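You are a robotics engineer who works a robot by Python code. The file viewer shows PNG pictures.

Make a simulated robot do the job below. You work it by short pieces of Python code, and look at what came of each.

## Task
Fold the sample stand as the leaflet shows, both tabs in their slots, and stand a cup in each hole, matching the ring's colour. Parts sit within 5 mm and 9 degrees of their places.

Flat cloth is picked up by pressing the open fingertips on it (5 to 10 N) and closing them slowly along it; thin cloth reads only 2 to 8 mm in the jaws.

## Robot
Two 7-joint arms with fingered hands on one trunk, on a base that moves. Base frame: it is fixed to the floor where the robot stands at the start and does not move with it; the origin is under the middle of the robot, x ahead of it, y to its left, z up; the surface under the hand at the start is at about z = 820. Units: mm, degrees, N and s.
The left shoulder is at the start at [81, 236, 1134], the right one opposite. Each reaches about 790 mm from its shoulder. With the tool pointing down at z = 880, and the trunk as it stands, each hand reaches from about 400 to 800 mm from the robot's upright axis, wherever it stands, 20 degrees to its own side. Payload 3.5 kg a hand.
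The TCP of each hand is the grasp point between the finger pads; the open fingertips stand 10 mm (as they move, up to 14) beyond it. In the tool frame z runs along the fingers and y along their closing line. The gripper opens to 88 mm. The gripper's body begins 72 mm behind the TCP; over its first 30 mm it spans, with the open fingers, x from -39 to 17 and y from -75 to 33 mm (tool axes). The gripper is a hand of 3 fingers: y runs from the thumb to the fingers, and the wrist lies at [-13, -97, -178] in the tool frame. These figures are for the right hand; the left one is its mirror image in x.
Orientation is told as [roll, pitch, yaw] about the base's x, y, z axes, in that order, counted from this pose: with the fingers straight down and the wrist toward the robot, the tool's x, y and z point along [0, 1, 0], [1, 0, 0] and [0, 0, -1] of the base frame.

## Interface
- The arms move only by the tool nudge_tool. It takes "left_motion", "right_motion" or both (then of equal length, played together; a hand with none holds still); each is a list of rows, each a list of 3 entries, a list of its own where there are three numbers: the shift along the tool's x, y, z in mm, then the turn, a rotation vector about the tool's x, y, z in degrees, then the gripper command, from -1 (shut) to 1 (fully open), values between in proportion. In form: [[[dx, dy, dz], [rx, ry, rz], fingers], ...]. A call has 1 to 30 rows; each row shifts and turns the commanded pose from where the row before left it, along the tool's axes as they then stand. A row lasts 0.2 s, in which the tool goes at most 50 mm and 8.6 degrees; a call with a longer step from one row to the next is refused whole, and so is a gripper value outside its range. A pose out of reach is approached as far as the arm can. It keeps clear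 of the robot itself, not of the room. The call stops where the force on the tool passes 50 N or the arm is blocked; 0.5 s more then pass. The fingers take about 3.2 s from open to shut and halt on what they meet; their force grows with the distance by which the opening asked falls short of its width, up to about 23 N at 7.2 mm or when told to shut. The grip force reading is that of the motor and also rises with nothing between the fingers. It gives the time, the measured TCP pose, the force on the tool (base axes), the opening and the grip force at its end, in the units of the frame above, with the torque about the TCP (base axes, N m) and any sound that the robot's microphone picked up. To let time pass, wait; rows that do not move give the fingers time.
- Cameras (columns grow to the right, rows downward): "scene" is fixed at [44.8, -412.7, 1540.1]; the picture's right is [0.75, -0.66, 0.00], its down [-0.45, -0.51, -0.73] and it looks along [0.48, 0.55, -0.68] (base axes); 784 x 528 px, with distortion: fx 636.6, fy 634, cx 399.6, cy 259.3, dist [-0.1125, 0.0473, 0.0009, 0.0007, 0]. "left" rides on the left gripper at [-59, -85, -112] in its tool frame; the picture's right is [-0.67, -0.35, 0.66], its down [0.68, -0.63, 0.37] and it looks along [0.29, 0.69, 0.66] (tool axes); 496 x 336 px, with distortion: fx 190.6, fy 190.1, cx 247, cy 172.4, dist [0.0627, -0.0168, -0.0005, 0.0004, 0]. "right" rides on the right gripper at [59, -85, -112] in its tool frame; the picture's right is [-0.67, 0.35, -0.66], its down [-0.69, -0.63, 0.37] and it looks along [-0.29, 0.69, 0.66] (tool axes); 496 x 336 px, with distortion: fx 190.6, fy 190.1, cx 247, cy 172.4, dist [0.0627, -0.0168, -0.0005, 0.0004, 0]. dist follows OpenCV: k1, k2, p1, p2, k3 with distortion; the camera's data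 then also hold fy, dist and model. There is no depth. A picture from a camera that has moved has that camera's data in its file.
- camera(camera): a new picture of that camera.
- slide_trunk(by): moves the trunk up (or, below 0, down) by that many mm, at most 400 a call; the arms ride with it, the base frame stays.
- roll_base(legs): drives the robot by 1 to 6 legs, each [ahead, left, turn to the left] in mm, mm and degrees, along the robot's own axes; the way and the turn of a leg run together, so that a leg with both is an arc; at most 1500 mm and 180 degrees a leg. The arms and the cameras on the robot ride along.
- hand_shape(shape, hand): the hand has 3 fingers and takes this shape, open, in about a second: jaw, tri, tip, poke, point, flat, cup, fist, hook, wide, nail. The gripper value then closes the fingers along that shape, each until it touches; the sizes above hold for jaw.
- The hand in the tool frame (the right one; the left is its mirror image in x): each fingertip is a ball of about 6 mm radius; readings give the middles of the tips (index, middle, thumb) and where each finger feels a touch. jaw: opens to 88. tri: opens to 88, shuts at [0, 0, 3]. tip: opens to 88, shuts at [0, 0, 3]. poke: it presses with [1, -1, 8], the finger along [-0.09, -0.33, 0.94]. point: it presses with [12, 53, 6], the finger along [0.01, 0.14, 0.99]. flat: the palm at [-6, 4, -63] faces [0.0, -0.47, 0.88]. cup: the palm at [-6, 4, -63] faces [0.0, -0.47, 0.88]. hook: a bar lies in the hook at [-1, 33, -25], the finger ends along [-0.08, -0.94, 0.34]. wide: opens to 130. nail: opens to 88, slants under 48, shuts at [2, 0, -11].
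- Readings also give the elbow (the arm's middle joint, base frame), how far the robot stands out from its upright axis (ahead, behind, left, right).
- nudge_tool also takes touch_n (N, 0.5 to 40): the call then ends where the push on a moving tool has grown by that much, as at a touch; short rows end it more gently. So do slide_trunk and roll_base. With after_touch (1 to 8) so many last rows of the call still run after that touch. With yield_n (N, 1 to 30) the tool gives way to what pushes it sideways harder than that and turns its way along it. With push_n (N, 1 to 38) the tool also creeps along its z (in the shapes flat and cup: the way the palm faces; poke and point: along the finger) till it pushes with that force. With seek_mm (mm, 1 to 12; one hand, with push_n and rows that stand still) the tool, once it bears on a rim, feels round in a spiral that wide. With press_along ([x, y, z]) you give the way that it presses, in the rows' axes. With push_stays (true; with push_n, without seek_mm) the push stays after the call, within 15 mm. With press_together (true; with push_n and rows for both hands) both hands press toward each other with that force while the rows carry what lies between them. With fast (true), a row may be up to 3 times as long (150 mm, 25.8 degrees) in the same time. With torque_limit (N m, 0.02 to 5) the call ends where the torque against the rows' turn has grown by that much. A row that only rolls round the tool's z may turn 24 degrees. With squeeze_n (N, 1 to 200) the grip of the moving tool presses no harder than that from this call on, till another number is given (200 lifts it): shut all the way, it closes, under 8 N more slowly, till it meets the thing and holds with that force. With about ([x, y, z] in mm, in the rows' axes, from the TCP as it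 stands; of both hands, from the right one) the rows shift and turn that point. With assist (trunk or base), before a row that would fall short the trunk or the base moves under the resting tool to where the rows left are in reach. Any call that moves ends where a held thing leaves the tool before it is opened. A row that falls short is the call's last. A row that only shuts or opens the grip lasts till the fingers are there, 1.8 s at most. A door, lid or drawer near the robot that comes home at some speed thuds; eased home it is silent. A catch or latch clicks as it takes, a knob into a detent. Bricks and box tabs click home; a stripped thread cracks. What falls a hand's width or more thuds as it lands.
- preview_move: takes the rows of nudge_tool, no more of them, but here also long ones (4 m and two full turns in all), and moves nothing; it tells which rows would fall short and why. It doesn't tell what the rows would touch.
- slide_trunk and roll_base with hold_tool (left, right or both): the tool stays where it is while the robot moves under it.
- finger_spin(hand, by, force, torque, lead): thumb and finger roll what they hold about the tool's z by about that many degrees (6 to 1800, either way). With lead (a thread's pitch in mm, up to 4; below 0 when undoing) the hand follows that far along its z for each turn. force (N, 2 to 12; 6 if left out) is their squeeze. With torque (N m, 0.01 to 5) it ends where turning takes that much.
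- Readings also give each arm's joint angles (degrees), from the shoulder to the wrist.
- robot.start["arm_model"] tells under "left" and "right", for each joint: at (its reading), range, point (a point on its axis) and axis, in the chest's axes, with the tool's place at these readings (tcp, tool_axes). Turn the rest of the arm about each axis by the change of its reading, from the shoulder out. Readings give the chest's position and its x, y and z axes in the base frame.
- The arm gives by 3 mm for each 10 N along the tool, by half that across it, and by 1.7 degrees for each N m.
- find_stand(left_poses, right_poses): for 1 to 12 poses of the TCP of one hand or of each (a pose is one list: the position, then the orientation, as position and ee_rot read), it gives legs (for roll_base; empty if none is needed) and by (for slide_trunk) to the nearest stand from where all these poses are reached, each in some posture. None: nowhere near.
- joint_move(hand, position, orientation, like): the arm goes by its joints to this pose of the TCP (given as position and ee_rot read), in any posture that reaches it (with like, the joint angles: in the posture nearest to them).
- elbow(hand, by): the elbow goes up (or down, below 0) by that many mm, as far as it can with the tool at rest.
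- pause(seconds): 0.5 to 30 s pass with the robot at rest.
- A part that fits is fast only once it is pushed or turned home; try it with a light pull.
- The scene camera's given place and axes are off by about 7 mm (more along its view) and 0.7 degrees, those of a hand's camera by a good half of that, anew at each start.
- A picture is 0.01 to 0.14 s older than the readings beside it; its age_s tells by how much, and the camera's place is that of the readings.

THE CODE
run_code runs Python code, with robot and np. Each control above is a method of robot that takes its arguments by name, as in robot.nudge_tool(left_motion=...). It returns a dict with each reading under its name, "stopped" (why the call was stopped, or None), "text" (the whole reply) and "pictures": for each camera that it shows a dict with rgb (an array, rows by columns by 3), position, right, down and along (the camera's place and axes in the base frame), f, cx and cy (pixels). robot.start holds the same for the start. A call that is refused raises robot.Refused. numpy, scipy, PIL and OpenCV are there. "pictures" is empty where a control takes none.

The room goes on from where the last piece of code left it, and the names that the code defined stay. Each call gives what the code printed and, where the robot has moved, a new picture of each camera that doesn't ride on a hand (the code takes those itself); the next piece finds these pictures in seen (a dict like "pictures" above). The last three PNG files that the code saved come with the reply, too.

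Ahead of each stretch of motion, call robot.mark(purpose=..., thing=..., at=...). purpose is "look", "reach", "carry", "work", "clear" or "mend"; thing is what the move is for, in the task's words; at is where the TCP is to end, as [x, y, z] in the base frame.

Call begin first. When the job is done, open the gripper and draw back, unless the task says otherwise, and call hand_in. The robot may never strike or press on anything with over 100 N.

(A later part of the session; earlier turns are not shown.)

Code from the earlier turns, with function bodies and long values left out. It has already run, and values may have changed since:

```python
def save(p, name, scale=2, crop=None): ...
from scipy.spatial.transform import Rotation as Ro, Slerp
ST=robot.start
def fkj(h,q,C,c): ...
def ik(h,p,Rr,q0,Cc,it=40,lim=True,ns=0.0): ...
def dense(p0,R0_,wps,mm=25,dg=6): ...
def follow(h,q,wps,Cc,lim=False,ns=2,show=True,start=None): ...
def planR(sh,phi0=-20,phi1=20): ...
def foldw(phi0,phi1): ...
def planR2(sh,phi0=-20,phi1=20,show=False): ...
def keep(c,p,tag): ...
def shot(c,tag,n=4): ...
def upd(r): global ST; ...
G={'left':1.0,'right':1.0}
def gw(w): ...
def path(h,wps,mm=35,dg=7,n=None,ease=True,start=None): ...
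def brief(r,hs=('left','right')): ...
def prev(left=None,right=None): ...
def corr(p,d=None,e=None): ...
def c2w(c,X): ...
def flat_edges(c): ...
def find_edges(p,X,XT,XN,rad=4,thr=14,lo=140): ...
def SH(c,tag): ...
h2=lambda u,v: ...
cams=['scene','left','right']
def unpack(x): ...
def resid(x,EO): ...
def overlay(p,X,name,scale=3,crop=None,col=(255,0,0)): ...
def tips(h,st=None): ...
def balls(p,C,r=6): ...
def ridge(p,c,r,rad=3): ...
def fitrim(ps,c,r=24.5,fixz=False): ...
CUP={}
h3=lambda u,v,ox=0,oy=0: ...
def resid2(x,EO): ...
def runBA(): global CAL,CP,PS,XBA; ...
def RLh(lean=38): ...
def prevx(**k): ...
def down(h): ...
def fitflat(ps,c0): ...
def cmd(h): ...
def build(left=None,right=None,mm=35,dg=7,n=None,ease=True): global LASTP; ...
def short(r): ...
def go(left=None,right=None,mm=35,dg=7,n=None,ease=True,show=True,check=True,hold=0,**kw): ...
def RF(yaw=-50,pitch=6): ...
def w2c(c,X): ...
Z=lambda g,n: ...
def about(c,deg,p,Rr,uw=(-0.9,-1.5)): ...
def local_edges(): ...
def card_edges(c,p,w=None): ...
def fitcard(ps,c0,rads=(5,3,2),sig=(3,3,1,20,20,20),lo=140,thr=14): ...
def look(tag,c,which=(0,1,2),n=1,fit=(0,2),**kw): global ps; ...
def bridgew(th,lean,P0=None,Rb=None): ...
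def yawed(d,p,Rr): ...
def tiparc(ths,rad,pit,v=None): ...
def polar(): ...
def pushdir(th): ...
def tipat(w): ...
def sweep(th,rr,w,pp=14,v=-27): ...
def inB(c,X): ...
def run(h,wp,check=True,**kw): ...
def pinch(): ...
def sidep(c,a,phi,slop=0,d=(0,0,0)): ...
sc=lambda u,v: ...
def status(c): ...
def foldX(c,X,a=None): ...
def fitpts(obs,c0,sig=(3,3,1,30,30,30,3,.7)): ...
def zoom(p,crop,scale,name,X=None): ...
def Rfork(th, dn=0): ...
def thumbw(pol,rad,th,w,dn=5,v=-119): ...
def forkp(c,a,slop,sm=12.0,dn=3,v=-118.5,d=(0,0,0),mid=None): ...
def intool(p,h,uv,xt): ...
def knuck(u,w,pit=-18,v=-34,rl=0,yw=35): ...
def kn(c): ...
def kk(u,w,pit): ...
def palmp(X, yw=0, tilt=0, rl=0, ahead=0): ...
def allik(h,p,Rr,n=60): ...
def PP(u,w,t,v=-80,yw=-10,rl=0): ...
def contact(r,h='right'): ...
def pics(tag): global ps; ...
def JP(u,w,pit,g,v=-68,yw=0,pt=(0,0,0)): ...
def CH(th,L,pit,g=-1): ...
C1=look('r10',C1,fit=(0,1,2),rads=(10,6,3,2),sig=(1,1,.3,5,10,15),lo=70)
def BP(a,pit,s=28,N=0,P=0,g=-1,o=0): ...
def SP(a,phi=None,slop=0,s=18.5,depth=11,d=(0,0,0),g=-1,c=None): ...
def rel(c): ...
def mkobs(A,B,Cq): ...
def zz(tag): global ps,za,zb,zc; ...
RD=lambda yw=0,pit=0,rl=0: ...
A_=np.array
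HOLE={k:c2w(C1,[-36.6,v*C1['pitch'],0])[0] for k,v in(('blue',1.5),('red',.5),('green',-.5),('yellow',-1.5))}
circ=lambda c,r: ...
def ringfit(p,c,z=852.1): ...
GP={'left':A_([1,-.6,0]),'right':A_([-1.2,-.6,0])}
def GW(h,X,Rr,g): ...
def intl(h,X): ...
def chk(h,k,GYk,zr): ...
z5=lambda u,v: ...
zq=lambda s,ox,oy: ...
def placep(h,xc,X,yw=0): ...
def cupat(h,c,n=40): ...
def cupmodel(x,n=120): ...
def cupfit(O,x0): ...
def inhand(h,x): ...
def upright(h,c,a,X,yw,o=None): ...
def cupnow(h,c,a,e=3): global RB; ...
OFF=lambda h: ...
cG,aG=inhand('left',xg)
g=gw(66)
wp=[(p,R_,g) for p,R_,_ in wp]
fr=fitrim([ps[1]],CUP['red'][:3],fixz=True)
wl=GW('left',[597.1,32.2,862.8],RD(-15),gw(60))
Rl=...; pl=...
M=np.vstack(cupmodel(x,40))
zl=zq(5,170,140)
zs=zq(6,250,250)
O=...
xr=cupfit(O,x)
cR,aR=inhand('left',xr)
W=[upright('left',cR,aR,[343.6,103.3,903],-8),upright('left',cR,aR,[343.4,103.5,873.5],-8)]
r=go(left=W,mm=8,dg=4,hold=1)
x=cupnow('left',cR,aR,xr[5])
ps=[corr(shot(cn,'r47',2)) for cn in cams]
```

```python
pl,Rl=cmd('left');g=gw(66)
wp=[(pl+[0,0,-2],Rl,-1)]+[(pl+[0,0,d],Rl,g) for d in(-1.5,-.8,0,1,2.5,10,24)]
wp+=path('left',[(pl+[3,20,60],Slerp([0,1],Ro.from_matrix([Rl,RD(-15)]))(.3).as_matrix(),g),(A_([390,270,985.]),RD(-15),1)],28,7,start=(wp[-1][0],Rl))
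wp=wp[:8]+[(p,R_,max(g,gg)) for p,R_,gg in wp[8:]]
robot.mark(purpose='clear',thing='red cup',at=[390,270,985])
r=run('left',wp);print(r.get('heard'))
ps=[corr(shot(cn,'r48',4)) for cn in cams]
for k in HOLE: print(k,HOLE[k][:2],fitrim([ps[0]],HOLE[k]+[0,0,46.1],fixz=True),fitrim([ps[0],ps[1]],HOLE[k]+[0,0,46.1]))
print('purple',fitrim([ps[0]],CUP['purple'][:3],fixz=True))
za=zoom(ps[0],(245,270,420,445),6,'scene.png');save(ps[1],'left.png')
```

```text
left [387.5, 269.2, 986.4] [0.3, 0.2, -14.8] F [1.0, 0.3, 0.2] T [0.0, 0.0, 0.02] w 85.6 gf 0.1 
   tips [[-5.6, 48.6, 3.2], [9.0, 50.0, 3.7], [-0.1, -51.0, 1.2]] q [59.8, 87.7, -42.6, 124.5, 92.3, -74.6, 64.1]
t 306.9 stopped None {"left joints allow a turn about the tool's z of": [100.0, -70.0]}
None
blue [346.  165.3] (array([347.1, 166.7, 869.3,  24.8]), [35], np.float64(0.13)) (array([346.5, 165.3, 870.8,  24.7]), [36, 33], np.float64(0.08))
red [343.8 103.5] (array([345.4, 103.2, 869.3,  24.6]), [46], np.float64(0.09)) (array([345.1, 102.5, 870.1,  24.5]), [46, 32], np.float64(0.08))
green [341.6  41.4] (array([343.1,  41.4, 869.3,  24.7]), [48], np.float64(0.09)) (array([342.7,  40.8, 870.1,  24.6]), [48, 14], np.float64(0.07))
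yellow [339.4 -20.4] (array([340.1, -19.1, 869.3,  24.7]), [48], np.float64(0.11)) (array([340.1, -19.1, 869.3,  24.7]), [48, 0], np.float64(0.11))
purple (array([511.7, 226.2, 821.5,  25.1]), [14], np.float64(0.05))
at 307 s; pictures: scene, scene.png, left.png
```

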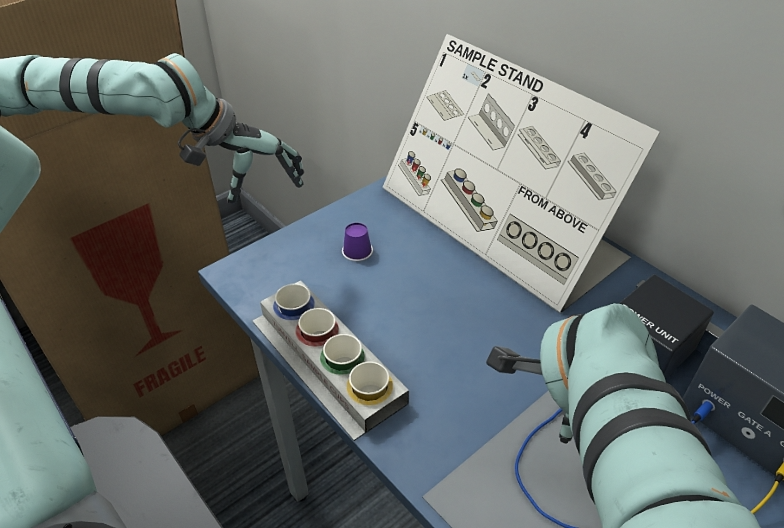

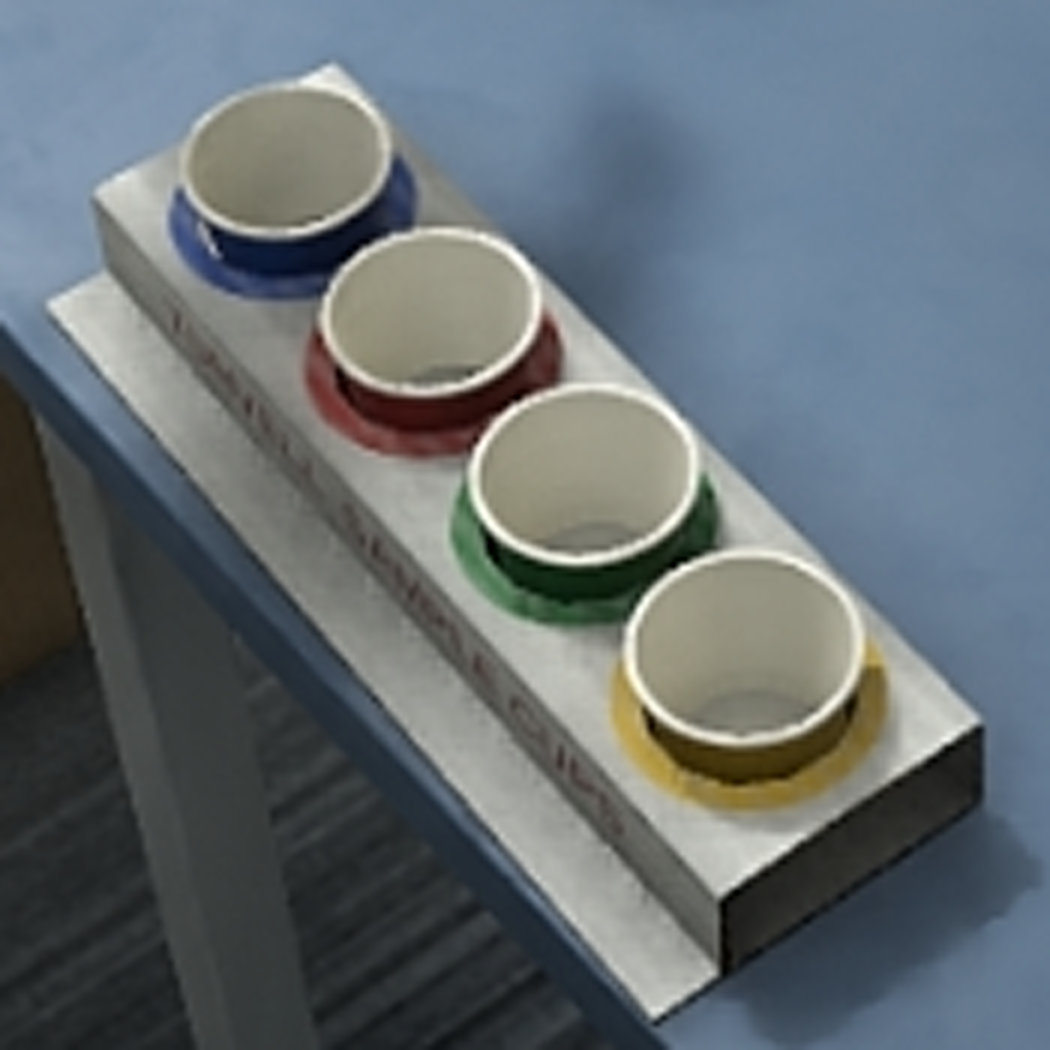

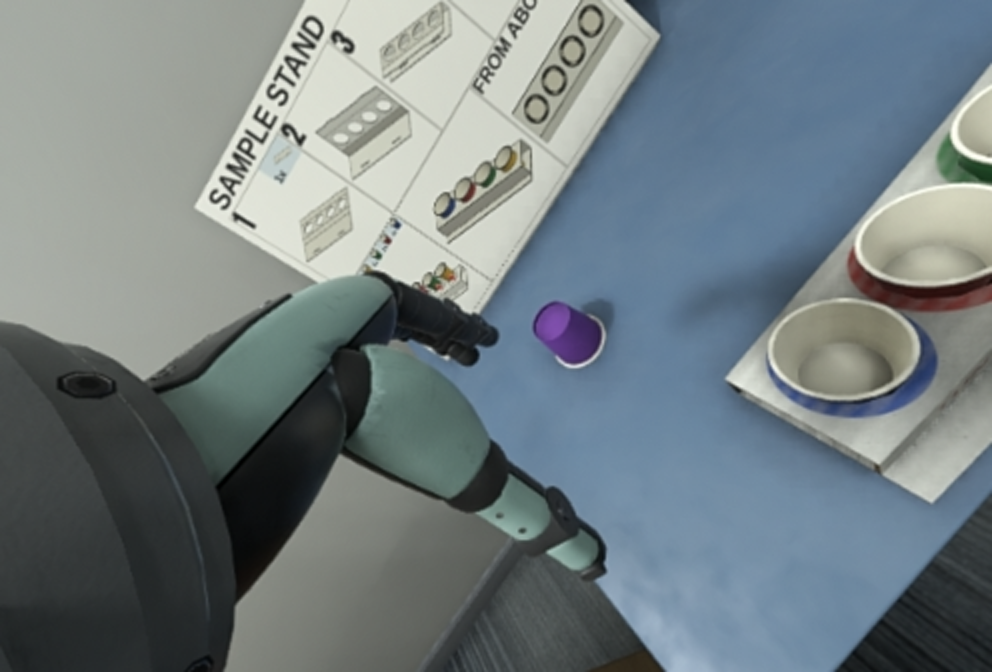

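```python
obs=[(ps[0],X,za(*uv)) for X,uv in (([28.01,130,-3],(333,62)),([99.09,130,-3],(92,194)),([126.7,130,-3],(106,270)),([-91.3,130,0],(45,305)),([28.01,-130,-3],(984,721)),([99.09,-130,-3],(719,900)),([126.7,-130,-3],(719,972)),([-91.3,-130,0],(652,1019)),([-1,-130,-3],(984,800)))]
obs+=[(ps[1],X,h2(*uv)) for X,uv in (([28.01,130,-3],(724,379)),([-91.3,130,0],(932,503)),([99.09,130,-3],(877,464)))]
C3=fitpts(obs,{**C1,'x0':379.3,'y0':71,'a':(90,90,90)},sig=(3,3,1,30,30,30,1,1));print(rel(C3))
```

```text
pts [379.5  70.2  -2.1  90.3  89.6  90.6   0.5   0.4] [ 0.2 -0.1 -0.  -0.7 -0.1  0.1 -0.2 -0.3  0.1  0.1  0.3 -0.2  0.5  0.7  0.4  0.4 -0.   0.7 -0.3  0.1 -0.5  0.5  0.3  0.5]
[[-71.9  -0.   -3.2]
 [-72.2   0.   27.4]]
at 307 s; pictures: none, as the robot has not moved
```

Request:
hand_in()

```text
Handed in.
```

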